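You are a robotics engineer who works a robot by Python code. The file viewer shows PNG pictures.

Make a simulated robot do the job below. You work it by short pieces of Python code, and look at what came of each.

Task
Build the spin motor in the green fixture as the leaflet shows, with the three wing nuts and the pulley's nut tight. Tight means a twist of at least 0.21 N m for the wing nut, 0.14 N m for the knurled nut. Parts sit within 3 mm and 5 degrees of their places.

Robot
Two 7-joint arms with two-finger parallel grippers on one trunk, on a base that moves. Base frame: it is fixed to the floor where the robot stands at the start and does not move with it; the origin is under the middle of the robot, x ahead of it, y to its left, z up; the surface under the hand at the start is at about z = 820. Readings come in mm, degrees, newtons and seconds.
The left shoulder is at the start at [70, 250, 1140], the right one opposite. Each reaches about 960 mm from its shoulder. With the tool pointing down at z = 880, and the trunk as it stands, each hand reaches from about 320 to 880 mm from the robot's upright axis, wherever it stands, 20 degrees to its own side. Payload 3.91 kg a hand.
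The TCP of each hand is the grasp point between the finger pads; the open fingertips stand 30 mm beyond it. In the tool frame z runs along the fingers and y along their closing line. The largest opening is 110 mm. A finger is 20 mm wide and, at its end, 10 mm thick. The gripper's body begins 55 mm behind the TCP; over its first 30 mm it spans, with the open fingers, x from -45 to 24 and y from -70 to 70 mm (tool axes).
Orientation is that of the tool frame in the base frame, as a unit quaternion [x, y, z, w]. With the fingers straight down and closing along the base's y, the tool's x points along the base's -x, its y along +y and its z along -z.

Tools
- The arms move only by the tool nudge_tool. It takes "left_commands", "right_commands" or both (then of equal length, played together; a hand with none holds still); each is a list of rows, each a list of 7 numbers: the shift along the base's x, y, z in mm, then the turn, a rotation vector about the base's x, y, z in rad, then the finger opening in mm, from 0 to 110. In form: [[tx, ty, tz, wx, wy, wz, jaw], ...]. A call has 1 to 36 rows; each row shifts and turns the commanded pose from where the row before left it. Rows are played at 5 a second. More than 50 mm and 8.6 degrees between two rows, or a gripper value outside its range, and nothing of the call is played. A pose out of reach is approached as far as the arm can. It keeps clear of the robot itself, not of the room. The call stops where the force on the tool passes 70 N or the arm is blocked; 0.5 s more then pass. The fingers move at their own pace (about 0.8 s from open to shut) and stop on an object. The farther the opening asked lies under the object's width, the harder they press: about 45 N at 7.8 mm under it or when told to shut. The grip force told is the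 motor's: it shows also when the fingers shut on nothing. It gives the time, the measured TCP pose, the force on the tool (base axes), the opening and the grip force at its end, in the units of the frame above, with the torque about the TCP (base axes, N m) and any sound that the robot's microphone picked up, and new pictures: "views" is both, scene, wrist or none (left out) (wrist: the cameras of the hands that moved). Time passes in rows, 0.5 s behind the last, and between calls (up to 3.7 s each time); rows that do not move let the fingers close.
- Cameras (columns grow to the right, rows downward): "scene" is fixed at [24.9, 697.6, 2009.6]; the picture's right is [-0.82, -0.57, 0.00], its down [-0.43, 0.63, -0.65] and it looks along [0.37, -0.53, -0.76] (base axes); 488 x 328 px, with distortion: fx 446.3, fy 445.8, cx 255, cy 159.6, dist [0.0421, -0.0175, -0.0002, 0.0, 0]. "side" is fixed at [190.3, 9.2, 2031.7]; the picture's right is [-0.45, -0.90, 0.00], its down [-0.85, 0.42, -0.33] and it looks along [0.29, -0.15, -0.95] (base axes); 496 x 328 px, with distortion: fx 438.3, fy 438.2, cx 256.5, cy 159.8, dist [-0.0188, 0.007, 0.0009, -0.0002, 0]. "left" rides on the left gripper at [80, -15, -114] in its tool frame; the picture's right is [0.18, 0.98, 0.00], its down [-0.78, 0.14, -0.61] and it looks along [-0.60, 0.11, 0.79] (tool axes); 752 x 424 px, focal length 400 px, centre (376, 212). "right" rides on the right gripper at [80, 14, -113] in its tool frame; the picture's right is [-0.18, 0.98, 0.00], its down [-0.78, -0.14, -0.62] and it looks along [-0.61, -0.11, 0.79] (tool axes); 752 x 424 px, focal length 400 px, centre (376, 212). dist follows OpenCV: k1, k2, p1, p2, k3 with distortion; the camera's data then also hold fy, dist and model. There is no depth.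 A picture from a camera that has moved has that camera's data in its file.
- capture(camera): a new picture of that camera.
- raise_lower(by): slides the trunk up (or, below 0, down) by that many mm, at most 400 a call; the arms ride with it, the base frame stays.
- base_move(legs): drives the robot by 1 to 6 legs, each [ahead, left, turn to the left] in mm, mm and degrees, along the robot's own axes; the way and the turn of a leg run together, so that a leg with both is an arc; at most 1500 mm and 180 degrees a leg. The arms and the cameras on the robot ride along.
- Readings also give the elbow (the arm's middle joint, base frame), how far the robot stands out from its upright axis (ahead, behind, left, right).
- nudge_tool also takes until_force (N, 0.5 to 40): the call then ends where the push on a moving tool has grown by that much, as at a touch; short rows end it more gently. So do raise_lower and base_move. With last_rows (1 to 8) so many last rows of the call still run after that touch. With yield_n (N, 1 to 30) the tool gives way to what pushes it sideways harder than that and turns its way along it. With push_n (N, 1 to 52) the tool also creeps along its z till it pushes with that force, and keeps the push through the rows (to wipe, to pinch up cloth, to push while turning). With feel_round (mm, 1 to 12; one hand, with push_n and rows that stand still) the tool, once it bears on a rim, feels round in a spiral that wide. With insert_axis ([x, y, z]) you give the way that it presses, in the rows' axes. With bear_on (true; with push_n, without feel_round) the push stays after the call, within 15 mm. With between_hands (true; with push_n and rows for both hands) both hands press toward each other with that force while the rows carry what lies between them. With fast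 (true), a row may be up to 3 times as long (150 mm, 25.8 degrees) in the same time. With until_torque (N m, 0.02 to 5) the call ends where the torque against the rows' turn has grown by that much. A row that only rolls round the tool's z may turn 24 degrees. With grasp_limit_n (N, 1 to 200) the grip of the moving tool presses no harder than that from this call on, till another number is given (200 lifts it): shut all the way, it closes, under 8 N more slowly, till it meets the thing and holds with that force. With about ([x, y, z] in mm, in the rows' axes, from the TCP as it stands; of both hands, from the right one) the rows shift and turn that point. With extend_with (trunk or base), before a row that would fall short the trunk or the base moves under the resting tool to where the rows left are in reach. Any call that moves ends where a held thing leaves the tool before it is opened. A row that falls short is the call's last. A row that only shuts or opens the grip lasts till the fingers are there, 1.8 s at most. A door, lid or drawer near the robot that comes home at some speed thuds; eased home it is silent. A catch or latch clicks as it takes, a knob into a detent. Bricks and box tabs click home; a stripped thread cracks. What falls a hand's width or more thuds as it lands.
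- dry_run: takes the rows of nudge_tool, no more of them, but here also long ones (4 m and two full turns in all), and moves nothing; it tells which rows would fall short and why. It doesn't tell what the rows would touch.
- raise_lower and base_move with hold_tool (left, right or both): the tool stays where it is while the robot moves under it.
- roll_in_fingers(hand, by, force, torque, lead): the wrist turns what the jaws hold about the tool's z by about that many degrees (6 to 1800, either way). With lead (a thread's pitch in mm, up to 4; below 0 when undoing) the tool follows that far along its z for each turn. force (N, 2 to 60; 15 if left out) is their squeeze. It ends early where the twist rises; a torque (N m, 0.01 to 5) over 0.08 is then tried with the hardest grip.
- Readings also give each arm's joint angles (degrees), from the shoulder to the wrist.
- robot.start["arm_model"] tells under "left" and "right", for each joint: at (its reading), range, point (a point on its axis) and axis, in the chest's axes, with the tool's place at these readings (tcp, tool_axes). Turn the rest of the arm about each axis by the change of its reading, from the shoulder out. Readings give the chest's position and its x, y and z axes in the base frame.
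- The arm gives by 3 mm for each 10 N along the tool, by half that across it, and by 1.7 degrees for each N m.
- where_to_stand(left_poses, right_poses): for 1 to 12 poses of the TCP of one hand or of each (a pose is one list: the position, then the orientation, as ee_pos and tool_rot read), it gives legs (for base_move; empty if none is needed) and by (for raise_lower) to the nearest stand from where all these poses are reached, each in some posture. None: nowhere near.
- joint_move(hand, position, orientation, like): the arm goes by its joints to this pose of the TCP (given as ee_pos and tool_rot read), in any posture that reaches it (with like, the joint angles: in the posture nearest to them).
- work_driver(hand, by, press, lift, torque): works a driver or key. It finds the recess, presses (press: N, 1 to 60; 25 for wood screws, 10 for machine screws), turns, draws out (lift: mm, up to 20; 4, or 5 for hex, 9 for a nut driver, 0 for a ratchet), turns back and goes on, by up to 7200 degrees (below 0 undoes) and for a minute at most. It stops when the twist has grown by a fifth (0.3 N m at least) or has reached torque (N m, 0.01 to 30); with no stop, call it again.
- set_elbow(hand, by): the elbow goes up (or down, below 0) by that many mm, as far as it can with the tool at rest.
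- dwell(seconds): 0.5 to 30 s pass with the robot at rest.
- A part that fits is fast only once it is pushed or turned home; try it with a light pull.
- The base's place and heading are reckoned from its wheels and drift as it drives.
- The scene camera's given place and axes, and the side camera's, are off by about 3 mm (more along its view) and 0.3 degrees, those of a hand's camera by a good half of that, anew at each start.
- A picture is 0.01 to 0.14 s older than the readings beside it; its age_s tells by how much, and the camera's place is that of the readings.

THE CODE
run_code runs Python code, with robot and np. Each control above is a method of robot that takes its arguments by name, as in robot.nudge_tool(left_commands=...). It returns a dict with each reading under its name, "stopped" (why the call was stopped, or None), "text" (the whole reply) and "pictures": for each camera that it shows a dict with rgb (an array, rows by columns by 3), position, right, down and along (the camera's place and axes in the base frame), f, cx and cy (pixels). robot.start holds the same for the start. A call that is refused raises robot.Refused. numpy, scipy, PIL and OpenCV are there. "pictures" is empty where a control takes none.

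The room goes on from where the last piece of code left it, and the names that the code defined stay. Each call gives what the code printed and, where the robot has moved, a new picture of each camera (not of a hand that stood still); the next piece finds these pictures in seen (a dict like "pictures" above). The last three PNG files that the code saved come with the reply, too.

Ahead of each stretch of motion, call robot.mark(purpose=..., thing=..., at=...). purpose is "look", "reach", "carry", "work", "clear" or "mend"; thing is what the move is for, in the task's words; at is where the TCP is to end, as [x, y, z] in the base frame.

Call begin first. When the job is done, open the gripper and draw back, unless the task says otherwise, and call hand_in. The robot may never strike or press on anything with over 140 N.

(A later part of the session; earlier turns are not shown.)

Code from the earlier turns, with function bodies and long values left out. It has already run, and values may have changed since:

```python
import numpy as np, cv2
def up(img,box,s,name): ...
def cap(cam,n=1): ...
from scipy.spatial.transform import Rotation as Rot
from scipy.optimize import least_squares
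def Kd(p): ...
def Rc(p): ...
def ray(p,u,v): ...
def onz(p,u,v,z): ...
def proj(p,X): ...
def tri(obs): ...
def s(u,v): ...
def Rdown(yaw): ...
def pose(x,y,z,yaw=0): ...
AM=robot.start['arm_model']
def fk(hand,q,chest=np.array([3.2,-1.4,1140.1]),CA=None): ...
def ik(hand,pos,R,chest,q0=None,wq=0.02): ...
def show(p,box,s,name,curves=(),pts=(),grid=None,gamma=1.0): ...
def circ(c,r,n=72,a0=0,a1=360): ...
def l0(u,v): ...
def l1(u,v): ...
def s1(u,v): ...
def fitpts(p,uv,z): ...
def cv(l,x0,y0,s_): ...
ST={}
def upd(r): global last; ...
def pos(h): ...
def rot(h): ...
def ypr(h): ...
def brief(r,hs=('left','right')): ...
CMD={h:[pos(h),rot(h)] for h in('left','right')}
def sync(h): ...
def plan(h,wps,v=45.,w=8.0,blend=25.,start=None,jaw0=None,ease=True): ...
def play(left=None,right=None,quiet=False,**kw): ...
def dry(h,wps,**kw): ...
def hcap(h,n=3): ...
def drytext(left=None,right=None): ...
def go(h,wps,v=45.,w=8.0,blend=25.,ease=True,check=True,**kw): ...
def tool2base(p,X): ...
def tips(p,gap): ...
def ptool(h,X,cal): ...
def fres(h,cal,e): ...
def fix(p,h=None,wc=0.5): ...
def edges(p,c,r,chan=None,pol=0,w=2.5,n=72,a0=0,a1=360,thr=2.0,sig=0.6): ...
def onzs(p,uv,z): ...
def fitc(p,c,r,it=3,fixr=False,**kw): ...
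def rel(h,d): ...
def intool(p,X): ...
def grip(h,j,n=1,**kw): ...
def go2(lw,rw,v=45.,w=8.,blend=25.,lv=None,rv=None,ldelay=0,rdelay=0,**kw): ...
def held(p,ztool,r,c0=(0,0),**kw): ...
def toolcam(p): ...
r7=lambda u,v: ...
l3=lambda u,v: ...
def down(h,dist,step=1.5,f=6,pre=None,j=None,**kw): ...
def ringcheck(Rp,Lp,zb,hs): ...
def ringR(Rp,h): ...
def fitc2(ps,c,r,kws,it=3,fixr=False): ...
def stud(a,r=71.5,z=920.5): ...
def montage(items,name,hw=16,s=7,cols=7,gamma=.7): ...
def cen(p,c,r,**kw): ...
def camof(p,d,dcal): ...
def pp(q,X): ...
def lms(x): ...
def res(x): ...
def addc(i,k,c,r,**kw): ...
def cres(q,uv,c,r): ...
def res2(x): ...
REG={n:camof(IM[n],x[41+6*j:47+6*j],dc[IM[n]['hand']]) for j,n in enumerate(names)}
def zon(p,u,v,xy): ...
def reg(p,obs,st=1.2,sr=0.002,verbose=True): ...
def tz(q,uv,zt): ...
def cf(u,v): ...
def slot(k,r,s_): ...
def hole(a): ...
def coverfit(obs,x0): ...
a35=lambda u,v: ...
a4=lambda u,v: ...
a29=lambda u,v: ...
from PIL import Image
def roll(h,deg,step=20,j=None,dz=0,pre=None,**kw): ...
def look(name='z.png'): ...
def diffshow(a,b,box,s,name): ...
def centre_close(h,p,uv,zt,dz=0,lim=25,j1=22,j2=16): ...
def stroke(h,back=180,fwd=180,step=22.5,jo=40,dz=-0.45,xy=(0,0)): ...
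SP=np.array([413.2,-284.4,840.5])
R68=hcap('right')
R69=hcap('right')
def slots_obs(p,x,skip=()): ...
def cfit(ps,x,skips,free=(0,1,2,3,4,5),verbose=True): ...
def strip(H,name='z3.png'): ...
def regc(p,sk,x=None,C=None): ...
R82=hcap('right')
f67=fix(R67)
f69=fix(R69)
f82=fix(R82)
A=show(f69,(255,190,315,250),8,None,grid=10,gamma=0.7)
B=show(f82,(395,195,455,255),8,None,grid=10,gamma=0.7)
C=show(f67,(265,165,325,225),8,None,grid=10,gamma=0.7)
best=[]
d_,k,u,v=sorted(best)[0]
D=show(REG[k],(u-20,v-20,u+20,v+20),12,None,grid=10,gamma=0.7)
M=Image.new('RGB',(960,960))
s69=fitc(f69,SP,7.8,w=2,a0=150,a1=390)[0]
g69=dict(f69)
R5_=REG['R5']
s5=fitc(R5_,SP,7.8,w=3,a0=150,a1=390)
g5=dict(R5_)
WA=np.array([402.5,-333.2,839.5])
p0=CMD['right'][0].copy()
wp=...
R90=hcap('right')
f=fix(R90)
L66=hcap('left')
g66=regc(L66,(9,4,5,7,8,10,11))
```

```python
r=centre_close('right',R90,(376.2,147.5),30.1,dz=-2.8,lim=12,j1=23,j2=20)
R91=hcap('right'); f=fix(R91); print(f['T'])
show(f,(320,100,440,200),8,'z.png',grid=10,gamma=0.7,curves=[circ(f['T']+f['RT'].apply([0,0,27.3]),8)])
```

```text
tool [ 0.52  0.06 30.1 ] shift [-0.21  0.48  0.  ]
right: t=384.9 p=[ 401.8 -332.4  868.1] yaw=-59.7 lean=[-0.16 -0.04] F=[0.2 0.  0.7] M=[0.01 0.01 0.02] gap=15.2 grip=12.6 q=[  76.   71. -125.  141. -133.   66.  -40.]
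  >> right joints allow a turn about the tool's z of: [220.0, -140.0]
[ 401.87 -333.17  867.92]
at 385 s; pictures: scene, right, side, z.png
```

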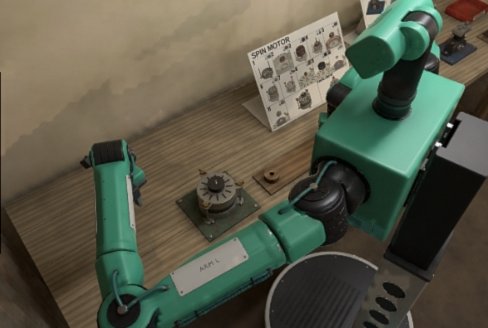

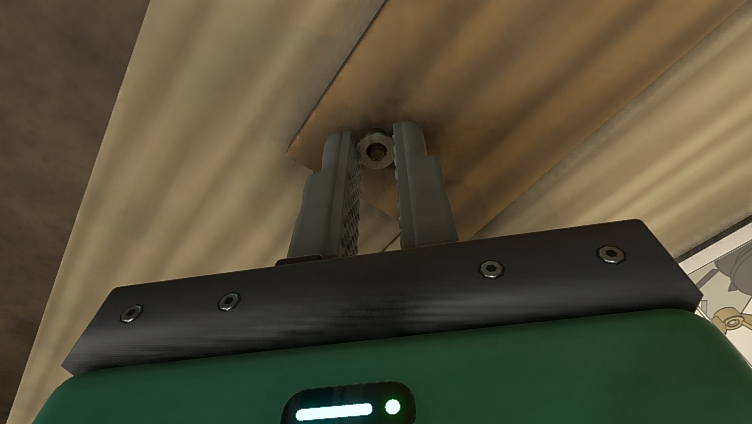

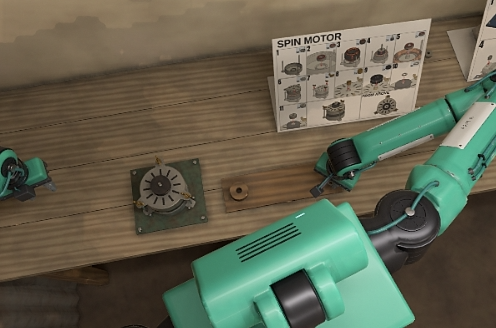

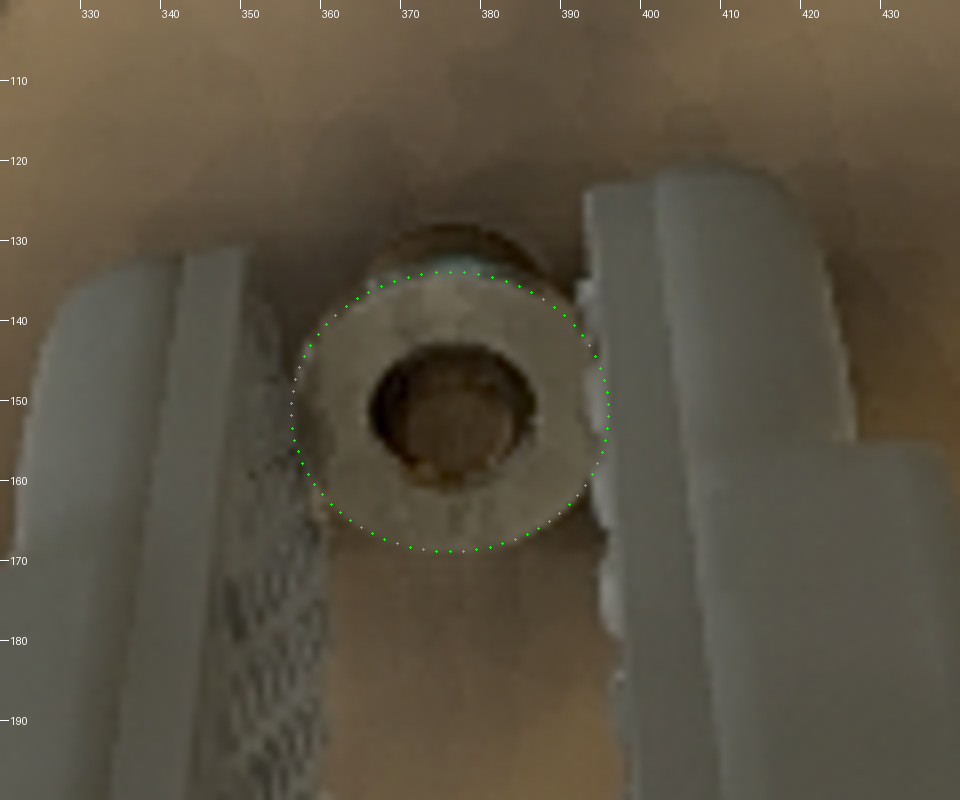

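```python
p0=CMD['right'][0].copy()
wp=[(p0+[0,0,13],None,None),([440,-250,905],None,None),([515,-80,975],None,None),([572,70,1000],None,None),([579,95.5,998],None,None),([579,95.5,985],None,None)]
robot.mark(purpose='carry',thing='washer onto the shaft',at=[579,95.5,970])
r=go('right',wp,v=36,blend=9)
R92=hcap('right'); L67=hcap('left')
f=fix(R92); print(f['T'])
show(f,(310,70,445,200),7,'z.png',grid=10,gamma=0.7,curves=[circ([578.7,95,949.3],3.2),circ([578.7,95,939],26),circ(f['T']+f['RT'].apply([0,0,27.5]),8)])
show(fix(L67),(660,190,752,280),10,'z2.png',grid=10,gamma=0.7,curves=[circ([579,95.4,949.3],3.2),circ(f['T']+f['RT'].apply([0,0,27.5]),8)])
```

```text
right: t=388.6 p=[578.9  96.  986. ] yaw=-59.7 lean=[-0.11 -0.2 ] F=[ 0.9  0.  -0.1] M=[0.01 0.   0.02] gap=15.2 grip=12.6 q=[ 85.   1. -97.  96. -96.  83. -24.]
  >> right joints allow a turn about the tool's z of: [210.0, -140.0]
[578.65  95.28 986.49]
at 389 s; pictures: scene, right, side, z.png, z2.png
```

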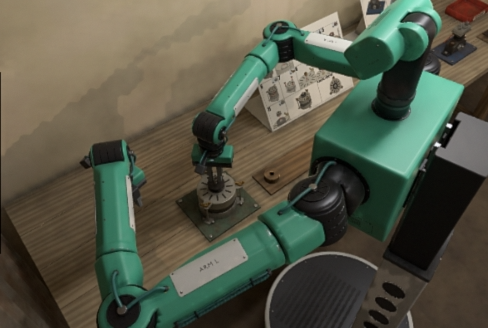

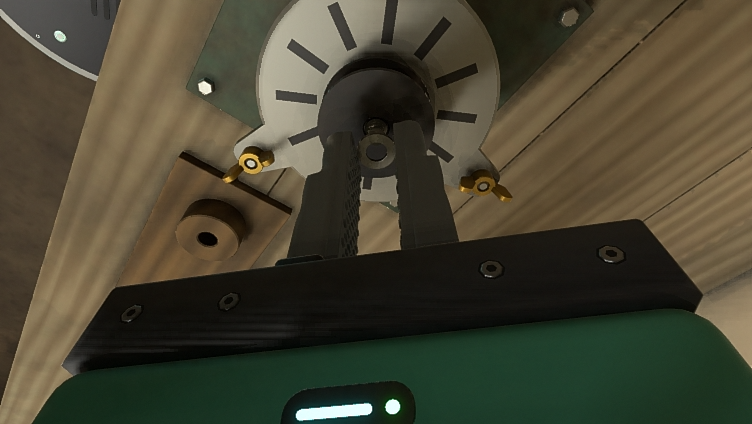

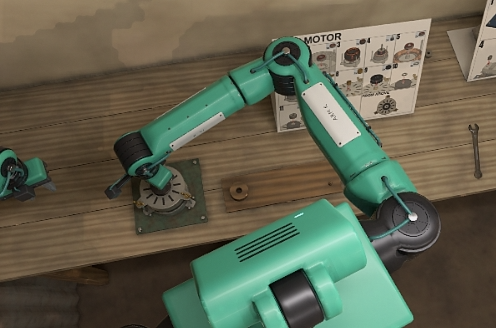

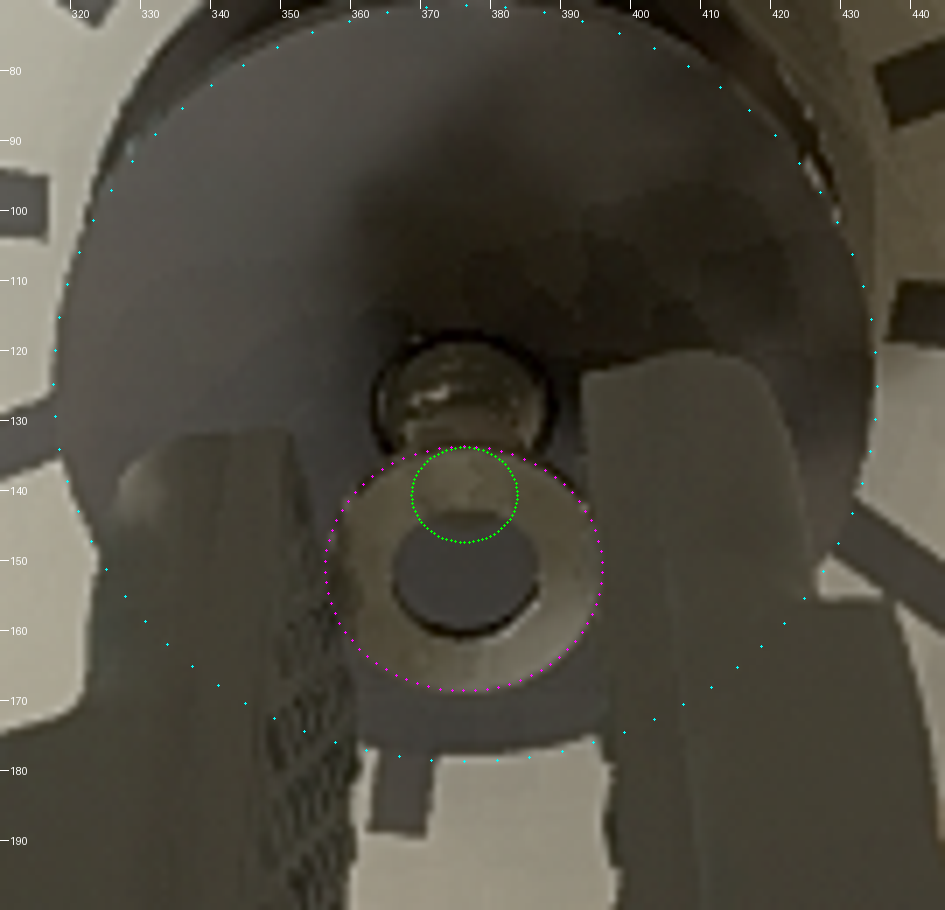

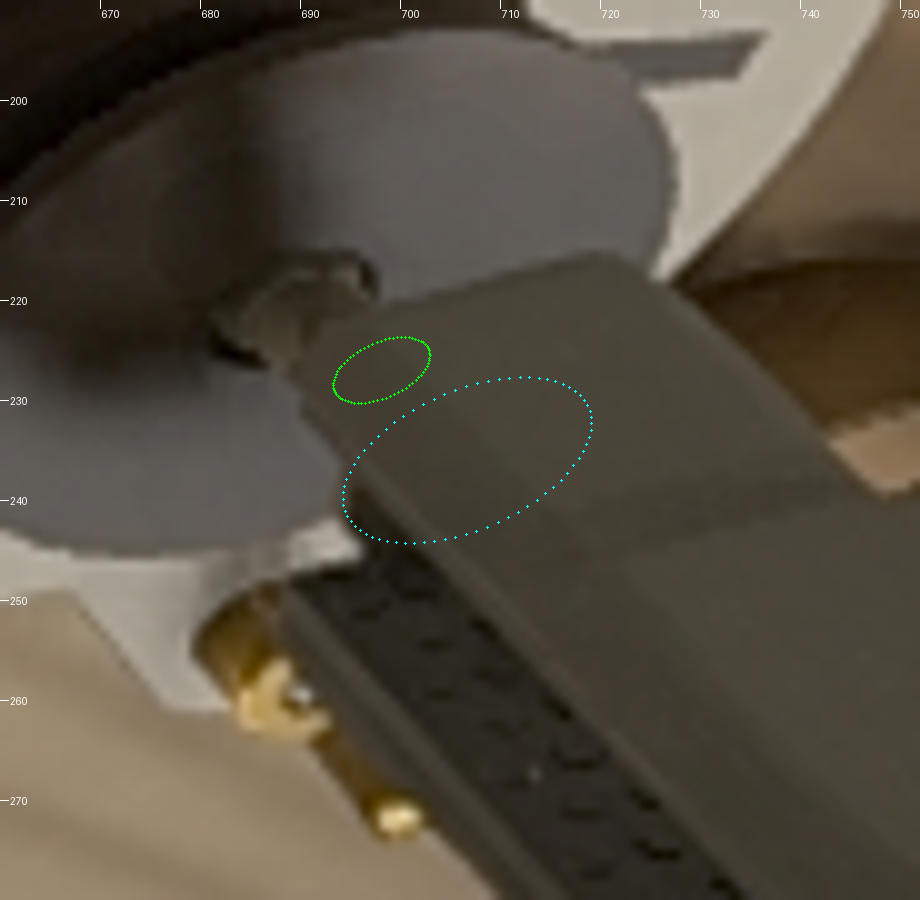

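```python
rows=[[0,-0.1,-3,0,0,0,0]]+[[0,0,-1.5,0,0,0,0]]*9
r=play(right=rows,until_force=2.5)
R93,L68=look()
```

```text
right: t=391.5 p=[578.9  95.4 970.1] yaw=-59.7 lean=[ 0.1  -0.06] F=[-0.9 -0.2  0.1] M=[-0.01  0.03 -0.01] gap=15.2 grip=12.5 q=[ 83.   1. -99.  96. -98.  82. -25.]
  >> right joints allow a turn about the tool's z of: [200.0, -140.0] | stopped in row 10 (right hand): the force on the tool changed by as much as was asked; the commanded pose now lies on the row's line, as far along as the tool got
  STOPPED: stopped in row 10 (right hand): the force on the tool changed by as much as was asked; the commanded pose now lies on the row's line, as far along as the tool got
T [578.75  93.87 970.53]
at 391 s; pictures: scene, right, side, z.png, z2.png
```

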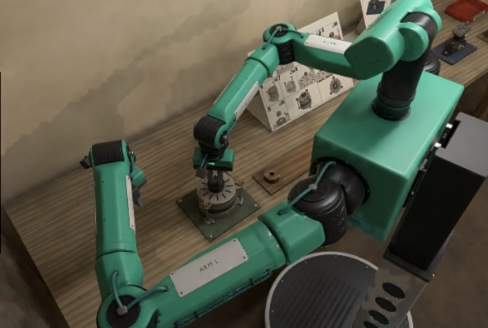

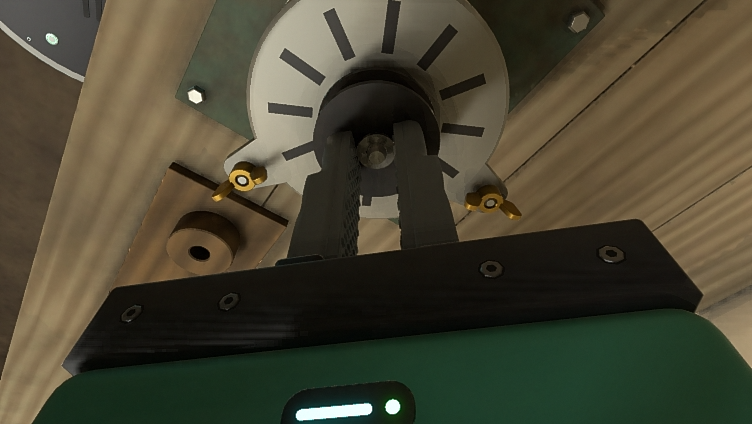

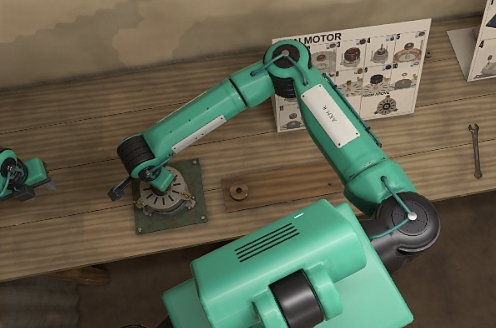

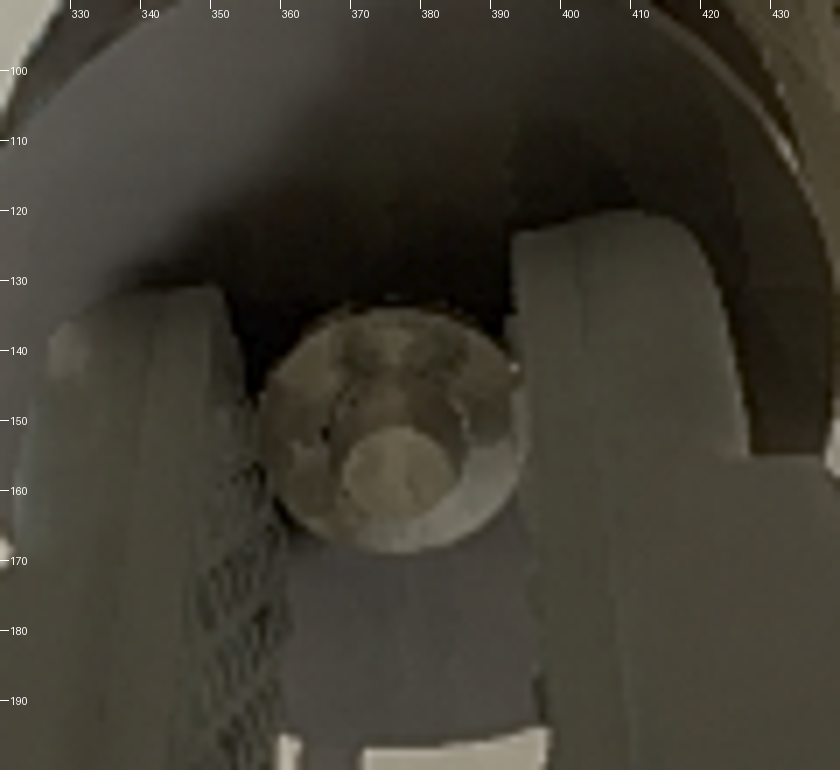

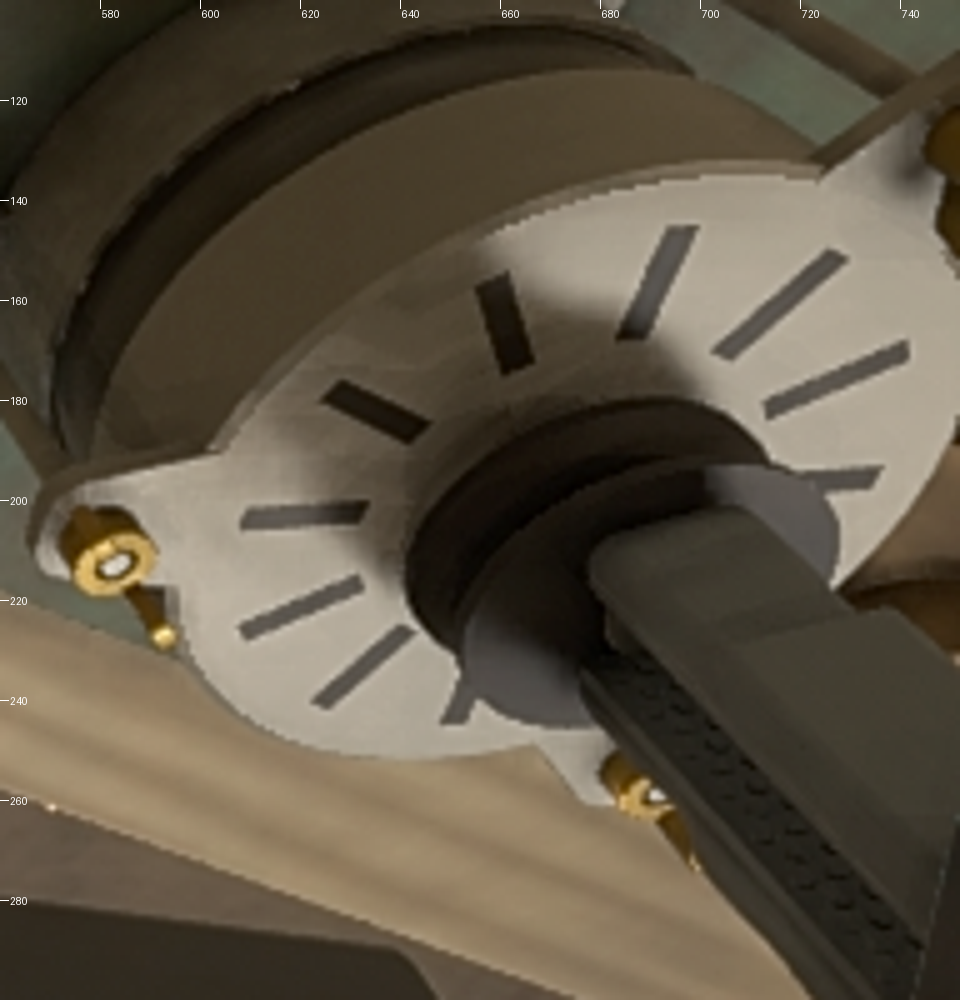

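```python
ps=cap('side',6); pc_=cap('scene',6)
KN=np.array([640,-826,832.])
lf=np.array([[614,-272,820],[483,-677,820],[620,-715,1097],[751,-310,1097]],float)
def poly(P,n=25): return np.concatenate([np.linspace(P[i],P[(i+1)%len(P)],n) for i in range(len(P))])
show(ps,(370,0,496,130),8,'z.png',grid=10,curves=[poly(lf),circ(KN,14,n=16),np.linspace([501,-883,820],[684,-932,820],15)])
show(pc_,(300,0,488,130),5.5,'z2.png',grid=10,curves=[poly(lf),circ(KN,14,n=16),np.linspace([501,-883,820],[684,-932,820],15)])
```

```text
at 391 s; pictures: z.png, z2.png
```

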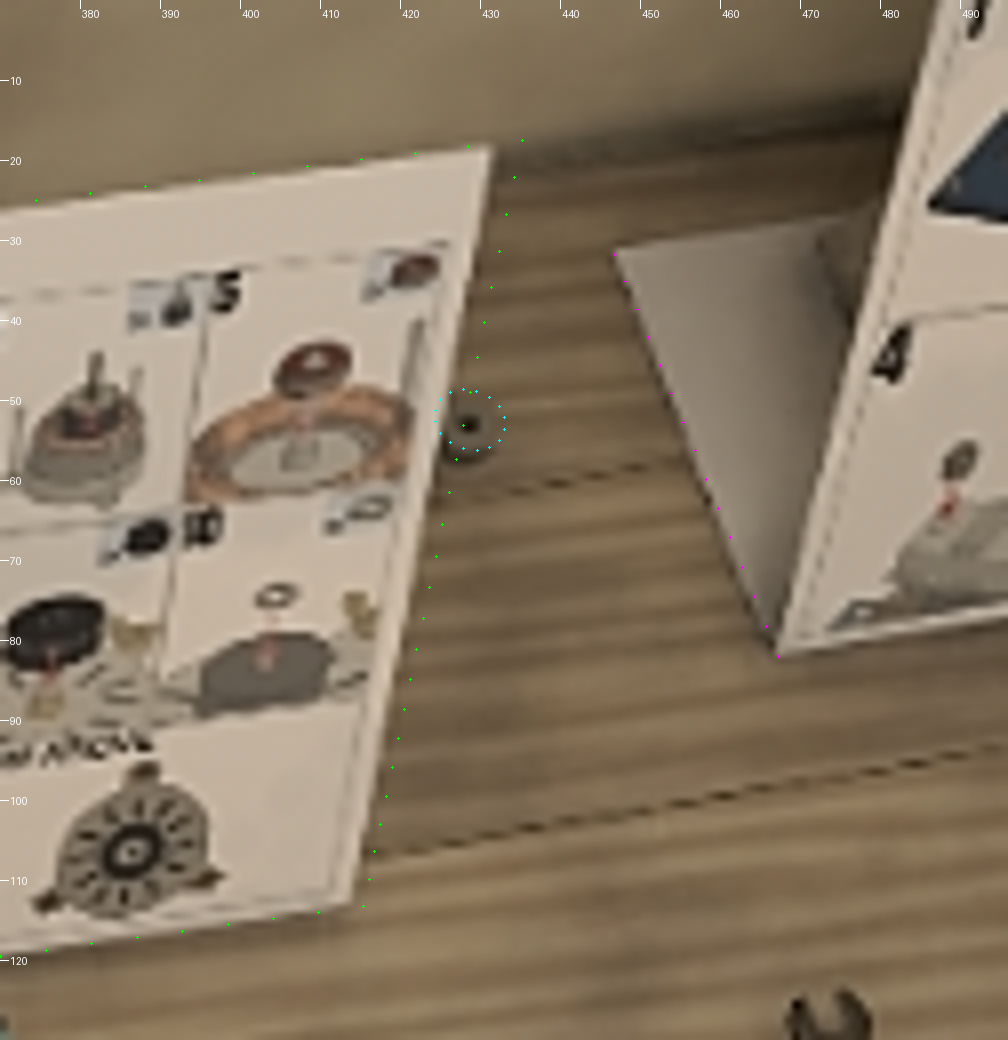

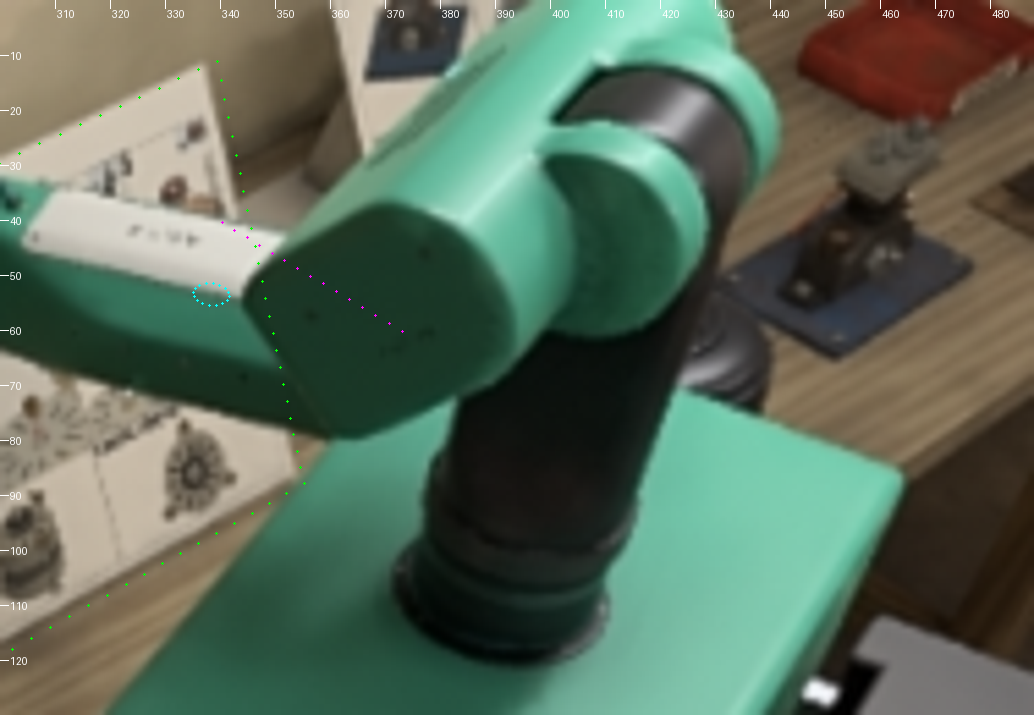

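```python
q=toolcam(R93)
print('plate',tz(q,[(113,288),(640,220)],-55))
# leaflet 1 corners from the two fixed cameras
print('TR',tri([(ps,431.5,18.2),(pc_,337.2,11.6)]),'BR',onz(ps,413.8,112.7,820),onz(pc_,354,87,820))
show(ps,(440,0,496,100),8,'z.png',grid=10)
S0=robot.start['pictures']['scene']
show(S0,(320,0,440,100),8,'z2.png',grid=10)
show(ps,(120,20,420,230),3.3,'z3.png',grid=20,curves=[fk('right',ST['right_joint angles'],np.array(ST['chest position']))[2]])
print(fk('right',ST['right_joint angles'],np.array(ST['chest position']))[2])
```

```text
plate [[ 22.23 -55.6  -55.  ]
 [ 22.07  55.6  -55.  ]]
TR (array([ 622.46, -703.01, 1099.64]), [1.12, 1.12]) BR [ 486.91 -673.56  820.  ] [ 489.97 -679.5   820.  ]
[[ 195.8  -207.9  1262.55]
 [ 195.8  -283.5  1262.6 ]
 [ 314.95 -285.65 1248.71]
 [ 593.1  -270.75 1213.53]
 [ 601.22 -152.45 1194.58]
 [ 576.38   95.53 1159.74]
 [ 576.57   95.42 1104.74]]
at 391 s; pictures: z.png, z2.png, z3.png
```

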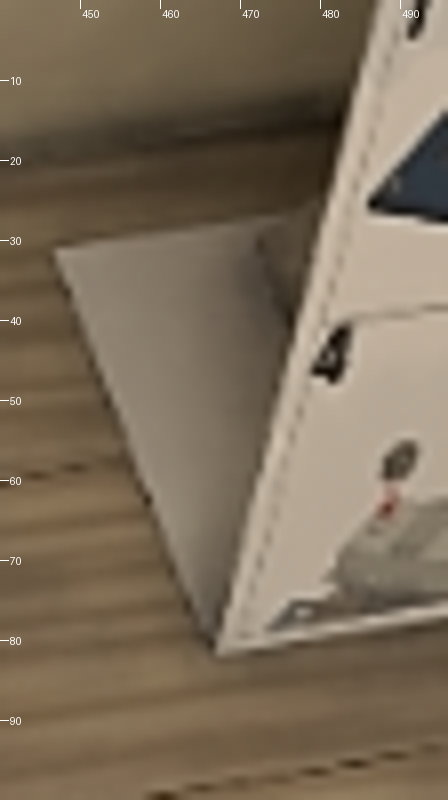

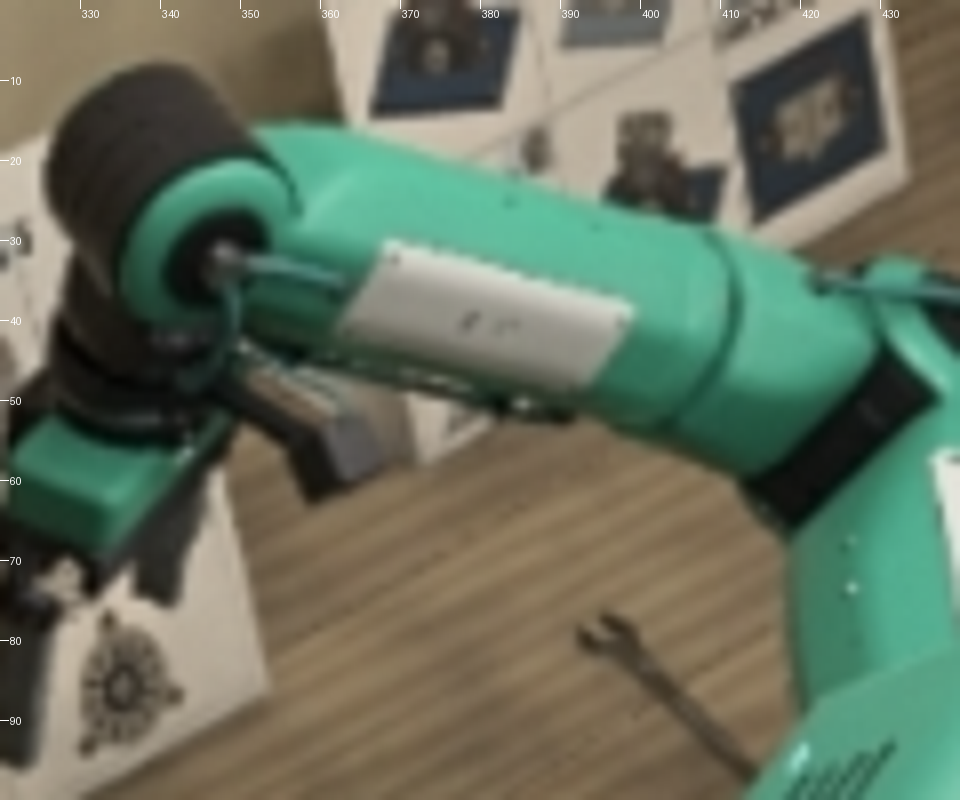

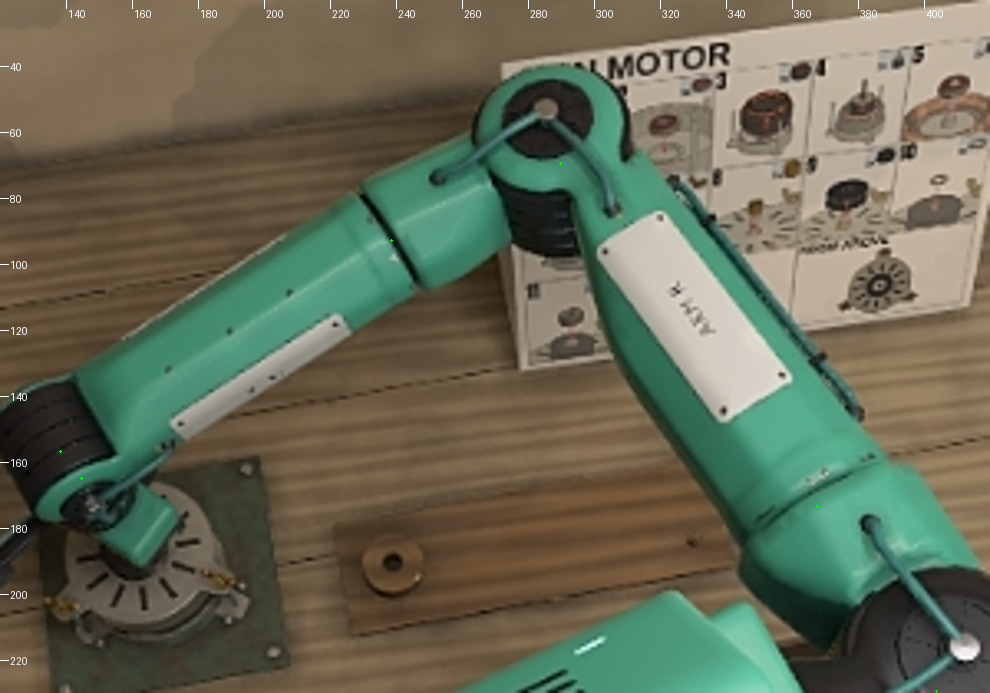

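```python
def plane(p,a,b):
    o,w1=ray(p,*a); o,w2=ray(p,*b); n=np.cross(w1,w2); return n/np.linalg.norm(n)
n1=plane(ps,(467,81.5),(487,0)); n2=plane(S0,(372.7,58.2),(360.3,0)); e2=np.cross(n1,n2); e2/=e2[2]
B2=tri([(ps,467,81.5),(S0,372.7,58.2)]); print(B2,e2,onz(S0,433.7,22.5,820))
B2=np.array([501,-883,820.]); T2=B2+e2*330; eu2=onz(S0,433.7,22.5,820)-onz(S0,372.7,58.2,820)
BR=np.array([488,-675,820.]);TR=np.array([622,-703,1100.]);BL=np.array([614,-272,820.]);TL=TR+BL-BR
def quad(a,b,c,n=40): 
    s,t=np.meshgrid(np.linspace(0,1,n),np.linspace(0,1,n)); return a+s.reshape(-1,1)*(b-a)+t.reshape(-1,1)*(c-a)
from scipy.spatial import cKDTree
K1=cKDTree(quad(BR,BL,TR,90)); K2=cKDTree(quad(B2,B2+eu2,T2,90))
def armclear(qq,chest):
    p,Rt,J=fk('right',qq,chest)
    segs=[('upper',J[1],J[3],50),('fore',J[3],J[5],38),('wrist',J[5],J[6],48)]
    out={}
    for nm,a,b,r_ in segs:
        P=np.linspace(a,b,30); out[nm]=(round(K1.query(P)[0].min()-r_),round(K2.query(P)[0].min()-r_))
    box=np.array([[x,y,z] for x in np.linspace(-45,24,5) for y in np.linspace(-60,60,9) for z in np.linspace(-55,-125,5)]+[[x,y,z] for x in np.linspace(24,105,6) for y in (-10,14,40) for z in (-100,-120,-140)]+[[x,y,z] for x in(-10,10) for y in(-40,40) for z in (31,0,-30)])
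    P=p+box@Rt.T; out['hand']=(round(K1.query(P)[0].min()),round(K2.query(P)[0].min()))
    return out,J[3]
chest=np.array(ST['chest position'])
for q0 in ([77,72,-125,141,-132,66,-40],[90,80,-100,50,-100,70,-60],[90,80,-60,50,-70,70,-60],[120,80,-90,50,-90,70,-60],[60,60,-90,50,-130,70,-60]):
    qq,e=ik('right',np.array([640,-826,858.]),Rdown(-18),chest,q0=q0); print(qq.round(),round(e,2),armclear(qq,chest))
```

```text
(array([ 499.28, -867.64,  840.76]), [1.48, 1.48]) [ 0.51 -0.1   1.  ] [  391.59 -1302.3    820.  ]
[  62.   73.  -87.   56.  -90.   63. -172.] 35.7 ({'upper': (269, 365), 'fore': (34, 80), 'wrist': (46, 65), 'hand': (28, 53)}, array([ 318.3 , -659.43, 1198.61]))
[  62.   73.  -87.   55.  -90.   63. -172.] 35.7 ({'upper': (269, 365), 'fore': (34, 80), 'wrist': (46, 65), 'hand': (28, 53)}, array([ 318.3 , -659.42, 1198.57]))
[  62.   73.  -87.   55.  -90.   63. -172.] 35.7 ({'upper': (269, 365), 'fore': (34, 80), 'wrist': (46, 65), 'hand': (28, 53)}, array([ 318.24, -659.42, 1198.46]))
[  62.   73.  -87.   55.  -90.   63. -172.] 35.7 ({'upper': (269, 365), 'fore': (34, 80), 'wrist': (46, 65), 'hand': (28, 53)}, array([ 318.33, -659.42, 1198.63]))
[  62.   73.  -87.   55.  -90.   63. -172.] 35.7 ({'upper': (269, 365), 'fore': (34, 80), 'wrist': (46, 65), 'hand': (28, 53)}, array([ 318.22, -659.42, 1198.41]))
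at 391 s; pictures: none, as the robot has not moved
```

```python
print(onz(S0,372.7,58.2,820),onz(ps,467,81.5,820))
def swivel_ik(pos_,R,chest,q0,ez):
    m=AM['right']; rg=np.array(m['range'])
    def f(q):
        p,Rt,J=fk('right',q,chest); return np.r_[p-pos_,200*Rot.from_matrix(R.as_matrix()@Rt.T).as_rotvec(),0.2*(J[3][2]-ez),0.001*(q-q0)]
    r=least_squares(f,np.clip(q0,rg[:,0]+.1,rg[:,1]-.1),bounds=(rg[:,0],rg[:,1])); return r.x,np.linalg.norm(r.fun[:6])
for yaw in (-35,-45,-60,-80,-108,-198):
    for ez in (1050,1130,1200,1270):
        qq,e=swivel_ik(np.array([640,-826,858.]),Rdown(yaw),chest,np.array([62,73,-87,55,-90,63,-160-(yaw+35)]),ez)
        o,E=armclear(qq,chest); print(yaw,qq.round(),round(e,1),o,E.round())
```

```text
[ 509.21 -895.22  820.  ] [ 503.18 -883.2   820.  ]
-35 [  33.   60.  -20.   46. -120.   83. -172.] 8.8 {'upper': (226, 343), 'fore': (44, 52), 'wrist': (74, 42), 'hand': (31, 35)} [ 324. -626. 1098.]
-35 [  42.   65.  -45.   43. -103.   77. -172.] 2.9 {'upper': (235, 345), 'fore': (51, 47), 'wrist': (81, 37), 'hand': (37, 33)} [ 330. -639. 1137.]
-35 [  66.   68.  -93.   43.  -77.   66. -172.] 2.8 {'upper': (243, 350), 'fore': (53, 47), 'wrist': (81, 37), 'hand': (37, 33)} [ 347. -648. 1194.]
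-35 [  83.   67. -125.   46.  -62.   58. -172.] 8.0 {'upper': (246, 356), 'fore': (49, 52), 'wrist': (74, 42), 'hand': (32, 34)} [ 362. -646. 1230.]
-45 [  33.   50.    5.   43. -144.   90. -172.] 1.0 {'upper': (194, 338), 'fore': (33, 45), 'wrist': (83, 35), 'hand': (34, 30)} [ 351. -592. 1060.]
-45 [  41.   64.  -41.   42. -106.   78. -164.] 0.0 {'upper': (230, 342), 'fore': (51, 44), 'wrist': (84, 34), 'hand': (35, 30)} [ 333. -636. 1130.]
-45 [  70.   68. -101.   42.  -72.   65. -164.] 0.0 {'upper': (240, 349), 'fore': (53, 44), 'wrist': (84, 34), 'hand': (35, 30)} [ 354. -646. 1200.]
-45 [  90.   62. -147.   43.  -42.   55. -170.] 1.3 {'upper': (232, 353), 'fore': (47, 45), 'wrist': (82, 35), 'hand': (34, 30)} [ 392. -632. 1246.]
-60 [  34.   47.   14.   42. -153.   92. -161.] 0.0 {'upper': (182, 339), 'fore': (27, 44), 'wrist': (84, 34), 'hand': (42, 24)} [ 365. -578. 1050.]
-60 [  41.   64.  -41.   42. -106.   78. -149.] 0.0 {'upper': (230, 342), 'fore': (51, 44), 'wrist': (84, 34), 'hand': (42, 24)} [ 333. -636. 1130.]
-60 [  70.   68. -101.   42.  -72.   65. -149.] 0.0 {'upper': (240, 349), 'fore': (53, 44), 'wrist': (84, 34), 'hand': (42, 24)} [ 354. -646. 1200.]
-60 [  90.   62. -147.   43.  -42.   55. -155.] 1.3 {'upper': (232, 353), 'fore': (47, 45), 'wrist': (82, 35), 'hand': (40, 23)} [ 392. -632. 1246.]
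-80 [  34.   47.   14.   42. -153.   92. -141.] 0.0 {'upper': (182, 339), 'fore': (27, 44), 'wrist': (84, 34), 'hand': (46, 18)} [ 365. -578. 1050.]
-80 [  41.   64.  -41.   42. -106.   78. -129.] 0.0 {'upper': (230, 342), 'fore': (51, 44), 'wrist': (84, 34), 'hand': (46, 18)} [ 333. -636. 1130.]
-80 [  70.   68. -101.   42.  -72.   65. -129.] 0.0 {'upper': (240, 349), 'fore': (53, 44), 'wrist': (84, 34), 'hand': (46, 18)} [ 354. -646. 1200.]
-80 [  90.   62. -147.   43.  -42.   55. -135.] 1.3 {'upper': (232, 353), 'fore': (47, 45), 'wrist': (82, 35), 'hand': (45, 19)} [ 392. -632. 1246.]
-108 [  34.   47.   14.   42. -153.   92. -113.] 0.0 {'upper': (182, 339), 'fore': (27, 44), 'wrist': (84, 34), 'hand': (85, 41)} [ 365. -578. 1050.]
-108 [  41.   64.  -41.   42. -106.   78. -101.] 0.0 {'upper': (230, 342), 'fore': (51, 44), 'wrist': (84, 34), 'hand': (85, 41)} [ 333. -636. 1130.]
-108 [  70.   68. -101.   42.  -72.   65. -101.] 0.0 {'upper': (240, 349), 'fore': (53, 44), 'wrist': (84, 34), 'hand': (85, 41)} [ 354. -646. 1200.]
-108 [  90.   62. -147.   43.  -42.   55. -107.] 1.3 {'upper': (232, 353), 'fore': (47, 45), 'wrist': (82, 35), 'hand': (84, 42)} [ 392. -632. 1246.]
-198 [  34.   47.   14.   42. -153.   92.  -23.] 0.0 {'upper': (182, 339), 'fore': (27, 44), 'wrist': (84, 34), 'hand': (76, 26)} [ 365. -578. 1050.]
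-198 [  41.   64.  -41.   42. -106.   78.  -11.] 0.0 {'upper': (230, 342), 'fore': (51, 44), 'wrist': (84, 34), 'hand': (76, 26)} [ 333. -636. 1130.]
-198 [  70.   68. -101.   42.  -72.   65.  -11.] 0.0 {'upper': (240, 349), 'fore': (53, 44), 'wrist': (84, 34), 'hand': (76, 26)} [ 354. -646. 1200.]
-198 [  90.   62. -147.   43.  -42.   55.  -17.] 1.3 {'upper': (232, 353), 'fore': (47, 45), 'wrist': (82, 35), 'hand': (75, 27)} [ 392. -632. 1246.]
at 391 s; pictures: none, as the robot has not moved
```

```python
O=np.array([483,-672.]); eu=np.array([-0.308,-0.951]); ev=np.array([0.951,-0.308])
def uv2(u,v,z): return np.r_[O+u*eu+v*ev,z]
print((KN[:2]-O)@eu,(KN[:2]-O)@ev)
p0=CMD['right'][0].copy()
wpA=[(p0+[0,0,14],None,30),(p0+[-3,-10,30],None,34),([505,-200,990],Rdown(-52),42),(uv2(-130,-50,950),Rdown(-48),44),(uv2(60,-35,915),Rdown(-48),44),(uv2(98,30,905),Rdown(-48),44)]
wpB=[(uv2(98,150,895),None,44),(uv2(98,197,880),None,44),(uv2(98,197,858),None,44)]
rows=plan('right',wpA+wpB,40,blend=25)
print(len(plan('right',wpA,40)),drytext(right=rows))
p,R=CMD['right']; p=p.copy(); qq=np.array(ST['right_joint angles'])
for i,rw in enumerate(rows):
    p=p+rw[:3]; R=Rot.from_rotvec(rw[3:6])*R
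    qq,e=ik('right',p,R,chest,q0=qq)
    if i%2==0 or i>20:
        o,E=armclear(qq,chest); print(i,p.round(),qq.round(),round(e,1),o,E.round())
```

```text
98.09799999999998 196.73899999999998
25 every row is in reach
0 [578.  92. 985.] [ 85.   1. -98.  96. -96.  82. -24.] 0.0 {'upper': (150, 599), 'fore': (162, 611), 'wrist': (371, 952), 'hand': (346, 923)} [ 595. -274. 1227.]
2 [562.  31. 998.] [  88.   10. -100.  107.  -95.   81.  -24.] 0.0 {'upper': (153, 545), 'fore': (165, 557), 'wrist': (325, 893), 'hand': (302, 864)} [ 593. -333. 1248.]
4 [543. -45. 995.] [  90.   21. -102.  119.  -96.   79.  -25.] 0.0 {'upper': (155, 477), 'fore': (167, 489), 'wrist': (269, 818), 'hand': (249, 787)} [ 577. -407. 1257.]
6 [ 524. -122.  993.] [  90.   33. -105.  128.  -99.   79.  -30.] 0.0 {'upper': (163, 412), 'fore': (175, 424), 'wrist': (226, 744), 'hand': (199, 712)} [ 543. -484. 1260.]
8 [ 506. -199.  989.] [  90.   46. -106.  135. -102.   79.  -38.] 0.0 {'upper': (184, 363), 'fore': (196, 375), 'wrist': (199, 670), 'hand': (156, 637)} [ 485. -560. 1257.]
10 [ 498. -277.  981.] [  88.   61. -107.  138. -104.   78.  -51.] 0.0 {'upper': (226, 351), 'fore': (214, 363), 'wrist': (180, 593), 'hand': (128, 560)} [ 403. -626. 1250.]
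12 [ 491. -355.  971.] [  85.   76. -105.  137. -106.   77.  -67.] 0.0 {'upper': (296, 386), 'fore': (195, 398), 'wrist': (160, 517), 'hand': (109, 483)} [ 311. -667. 1247.]
14 [ 484. -433.  962.] [  81.   88. -102.  133. -105.   75.  -83.] 0.0 {'upper': (370, 442), 'fore': (175, 423), 'wrist': (141, 442), 'hand': (90, 407)} [ 230. -682. 1253.]
16 [ 477. -511.  953.] [  78.   96. -100.  127. -103.   72.  -99.] 0.0 {'upper': (426, 491), 'fore': (156, 389), 'wrist': (122, 368), 'hand': (71, 333)} [ 173. -683. 1264.]
18 [ 463. -587.  940.] [  74.  102.  -99.  119. -100.   67. -113.] 0.0 {'upper': (462, 529), 'fore': (143, 324), 'wrist': (109, 299), 'hand': (58, 265)} [ 135. -679. 1276.]
20 [ 445. -663.  926.] [  71.  105.  -99.  110.  -95.   63. -126.] 0.0 {'upper': (480, 550), 'fore': (132, 265), 'wrist': (98, 237), 'hand': (47, 207)} [ 116. -675. 1287.]
21 [ 437. -700.  918.] [  70.  105.  -99.  104.  -92.   61. -133.] 0.0 {'upper': (482, 553), 'fore': (133, 238), 'wrist': (99, 208), 'hand': (43, 182)} [ 114. -675. 1289.]
22 [ 446. -734.  912.] [  69.  103.  -99.   97.  -89.   60. -138.] 0.0 {'upper': (471, 538), 'fore': (126, 207), 'wrist': (94, 176), 'hand': (47, 152)} [ 128. -678. 1285.]
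23 [ 472. -762.  907.] [  69.   99.  -98.   89.  -86.   61. -143.] 0.0 {'upper': (445, 510), 'fore': (111, 169), 'wrist': (83, 138), 'hand': (50, 114)} [ 157. -682. 1275.]
24 [ 504. -782.  903.] [  68.   94.  -97.   81.  -84.   62. -146.] 0.0 {'upper': (411, 477), 'fore': (95, 134), 'wrist': (71, 104), 'hand': (41, 79)} [ 189. -684. 1263.]
25 [ 541. -794.  900.] [  68.   88.  -95.   74.  -83.   64. -148.] 0.0 {'upper': (372, 443), 'fore': (79, 103), 'wrist': (60, 75), 'hand': (43, 47)} [ 226. -683. 1249.]
26 [ 579. -806.  896.] [  68.   82.  -93.   65.  -82.   66. -151.] 0.0 {'upper': (331, 409), 'fore': (72, 75), 'wrist': (62, 51), 'hand': (30, 16)} [ 264. -677. 1234.]
27 [ 615. -818.  888.] [  67.   75.  -92.   54.  -80.   68. -155.] 0.0 {'upper': (286, 376), 'fore': (67, 52), 'wrist': (68, 37), 'hand': (19, 10)} [ 307. -665. 1216.]
28 [ 638. -825.  872.] [  65.   70.  -90.   45.  -79.   68. -159.] 0.0 {'upper': (250, 354), 'fore': (58, 44), 'wrist': (80, 34), 'hand': (30, 24)} [ 340. -651. 1197.]
29 [ 640. -826.  858.] [  63.   68.  -88.   42.  -79.   67. -160.] 0.0 {'upper': (240, 348), 'fore': (54, 44), 'wrist': (84, 34), 'hand': (36, 30)} [ 347. -647. 1187.]
at 391 s; pictures: scene, side
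```

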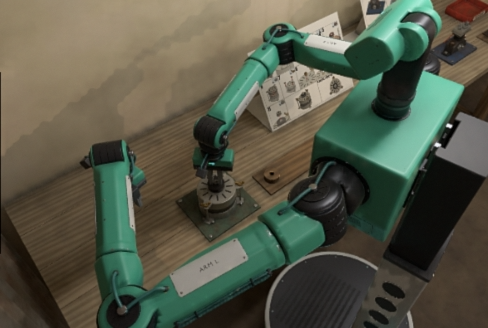

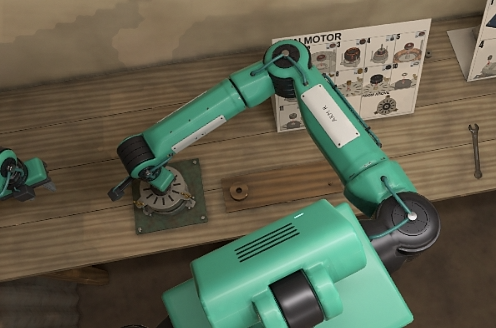

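```python
p0=CMD['right'][0].copy()
wpA=[(p0+[0,0,14],None,28),(p0+[-3,-10,30],None,32),([505,-200,990],Rdown(-52),40),(uv2(-130,-55,950),Rdown(-44),42),(uv2(55,-45,915),Rdown(-40),42),(uv2(96,20,905),Rdown(-40),42)]
robot.mark(purpose='clear',thing='washer',at=[p0[0],p0[1],1000])
grip('right',26,quiet=True)
robot.mark(purpose='reach',thing='knurled nut',at=[640,-826,858])
r=go('right',wpA,v=40,blend=22)
R94=hcap('right'); L69=hcap('left'); f=fix(R94); print(f['T'],ST['right_elbow'])
print(armclear(ST['right_joint angles'],np.array(ST['chest position'])))
show(f,(0,0,752,424),1.5,'z.png',grid=50,gamma=0.8,curves=[np.linspace(BR,TR,40),np.linspace(BR,BL,40),np.linspace(B2,T2,40),circ(KN,14,n=16)])
show(fix(L69),(630,165,740,255),9,'z2.png',grid=10,gamma=0.6)
```

```text
right: t=398.6 p=[ 471.4 -769.6  904.1] yaw=-40.1 lean=[-0.07  0.15] F=[ 0.2 -0.3  0.9] M=[0.02 0.   0.02] gap=41.3 grip=0.2 q=[  86.   99. -112.   88.  -88.   64. -152.]
  >> right joints allow a turn about the tool's z of: [320.0, -20.0]
[ 471.8  -770.35  904.36] [149.6, -681.9, 1260.3]
({'upper': (443, 507), 'fore': (114, 164), 'wrist': (86, 133), 'hand': (54, 104)}, array([ 150.34, -682.22, 1258.48]))
at 399 s; pictures: scene, right, side, z.png, z2.png
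```

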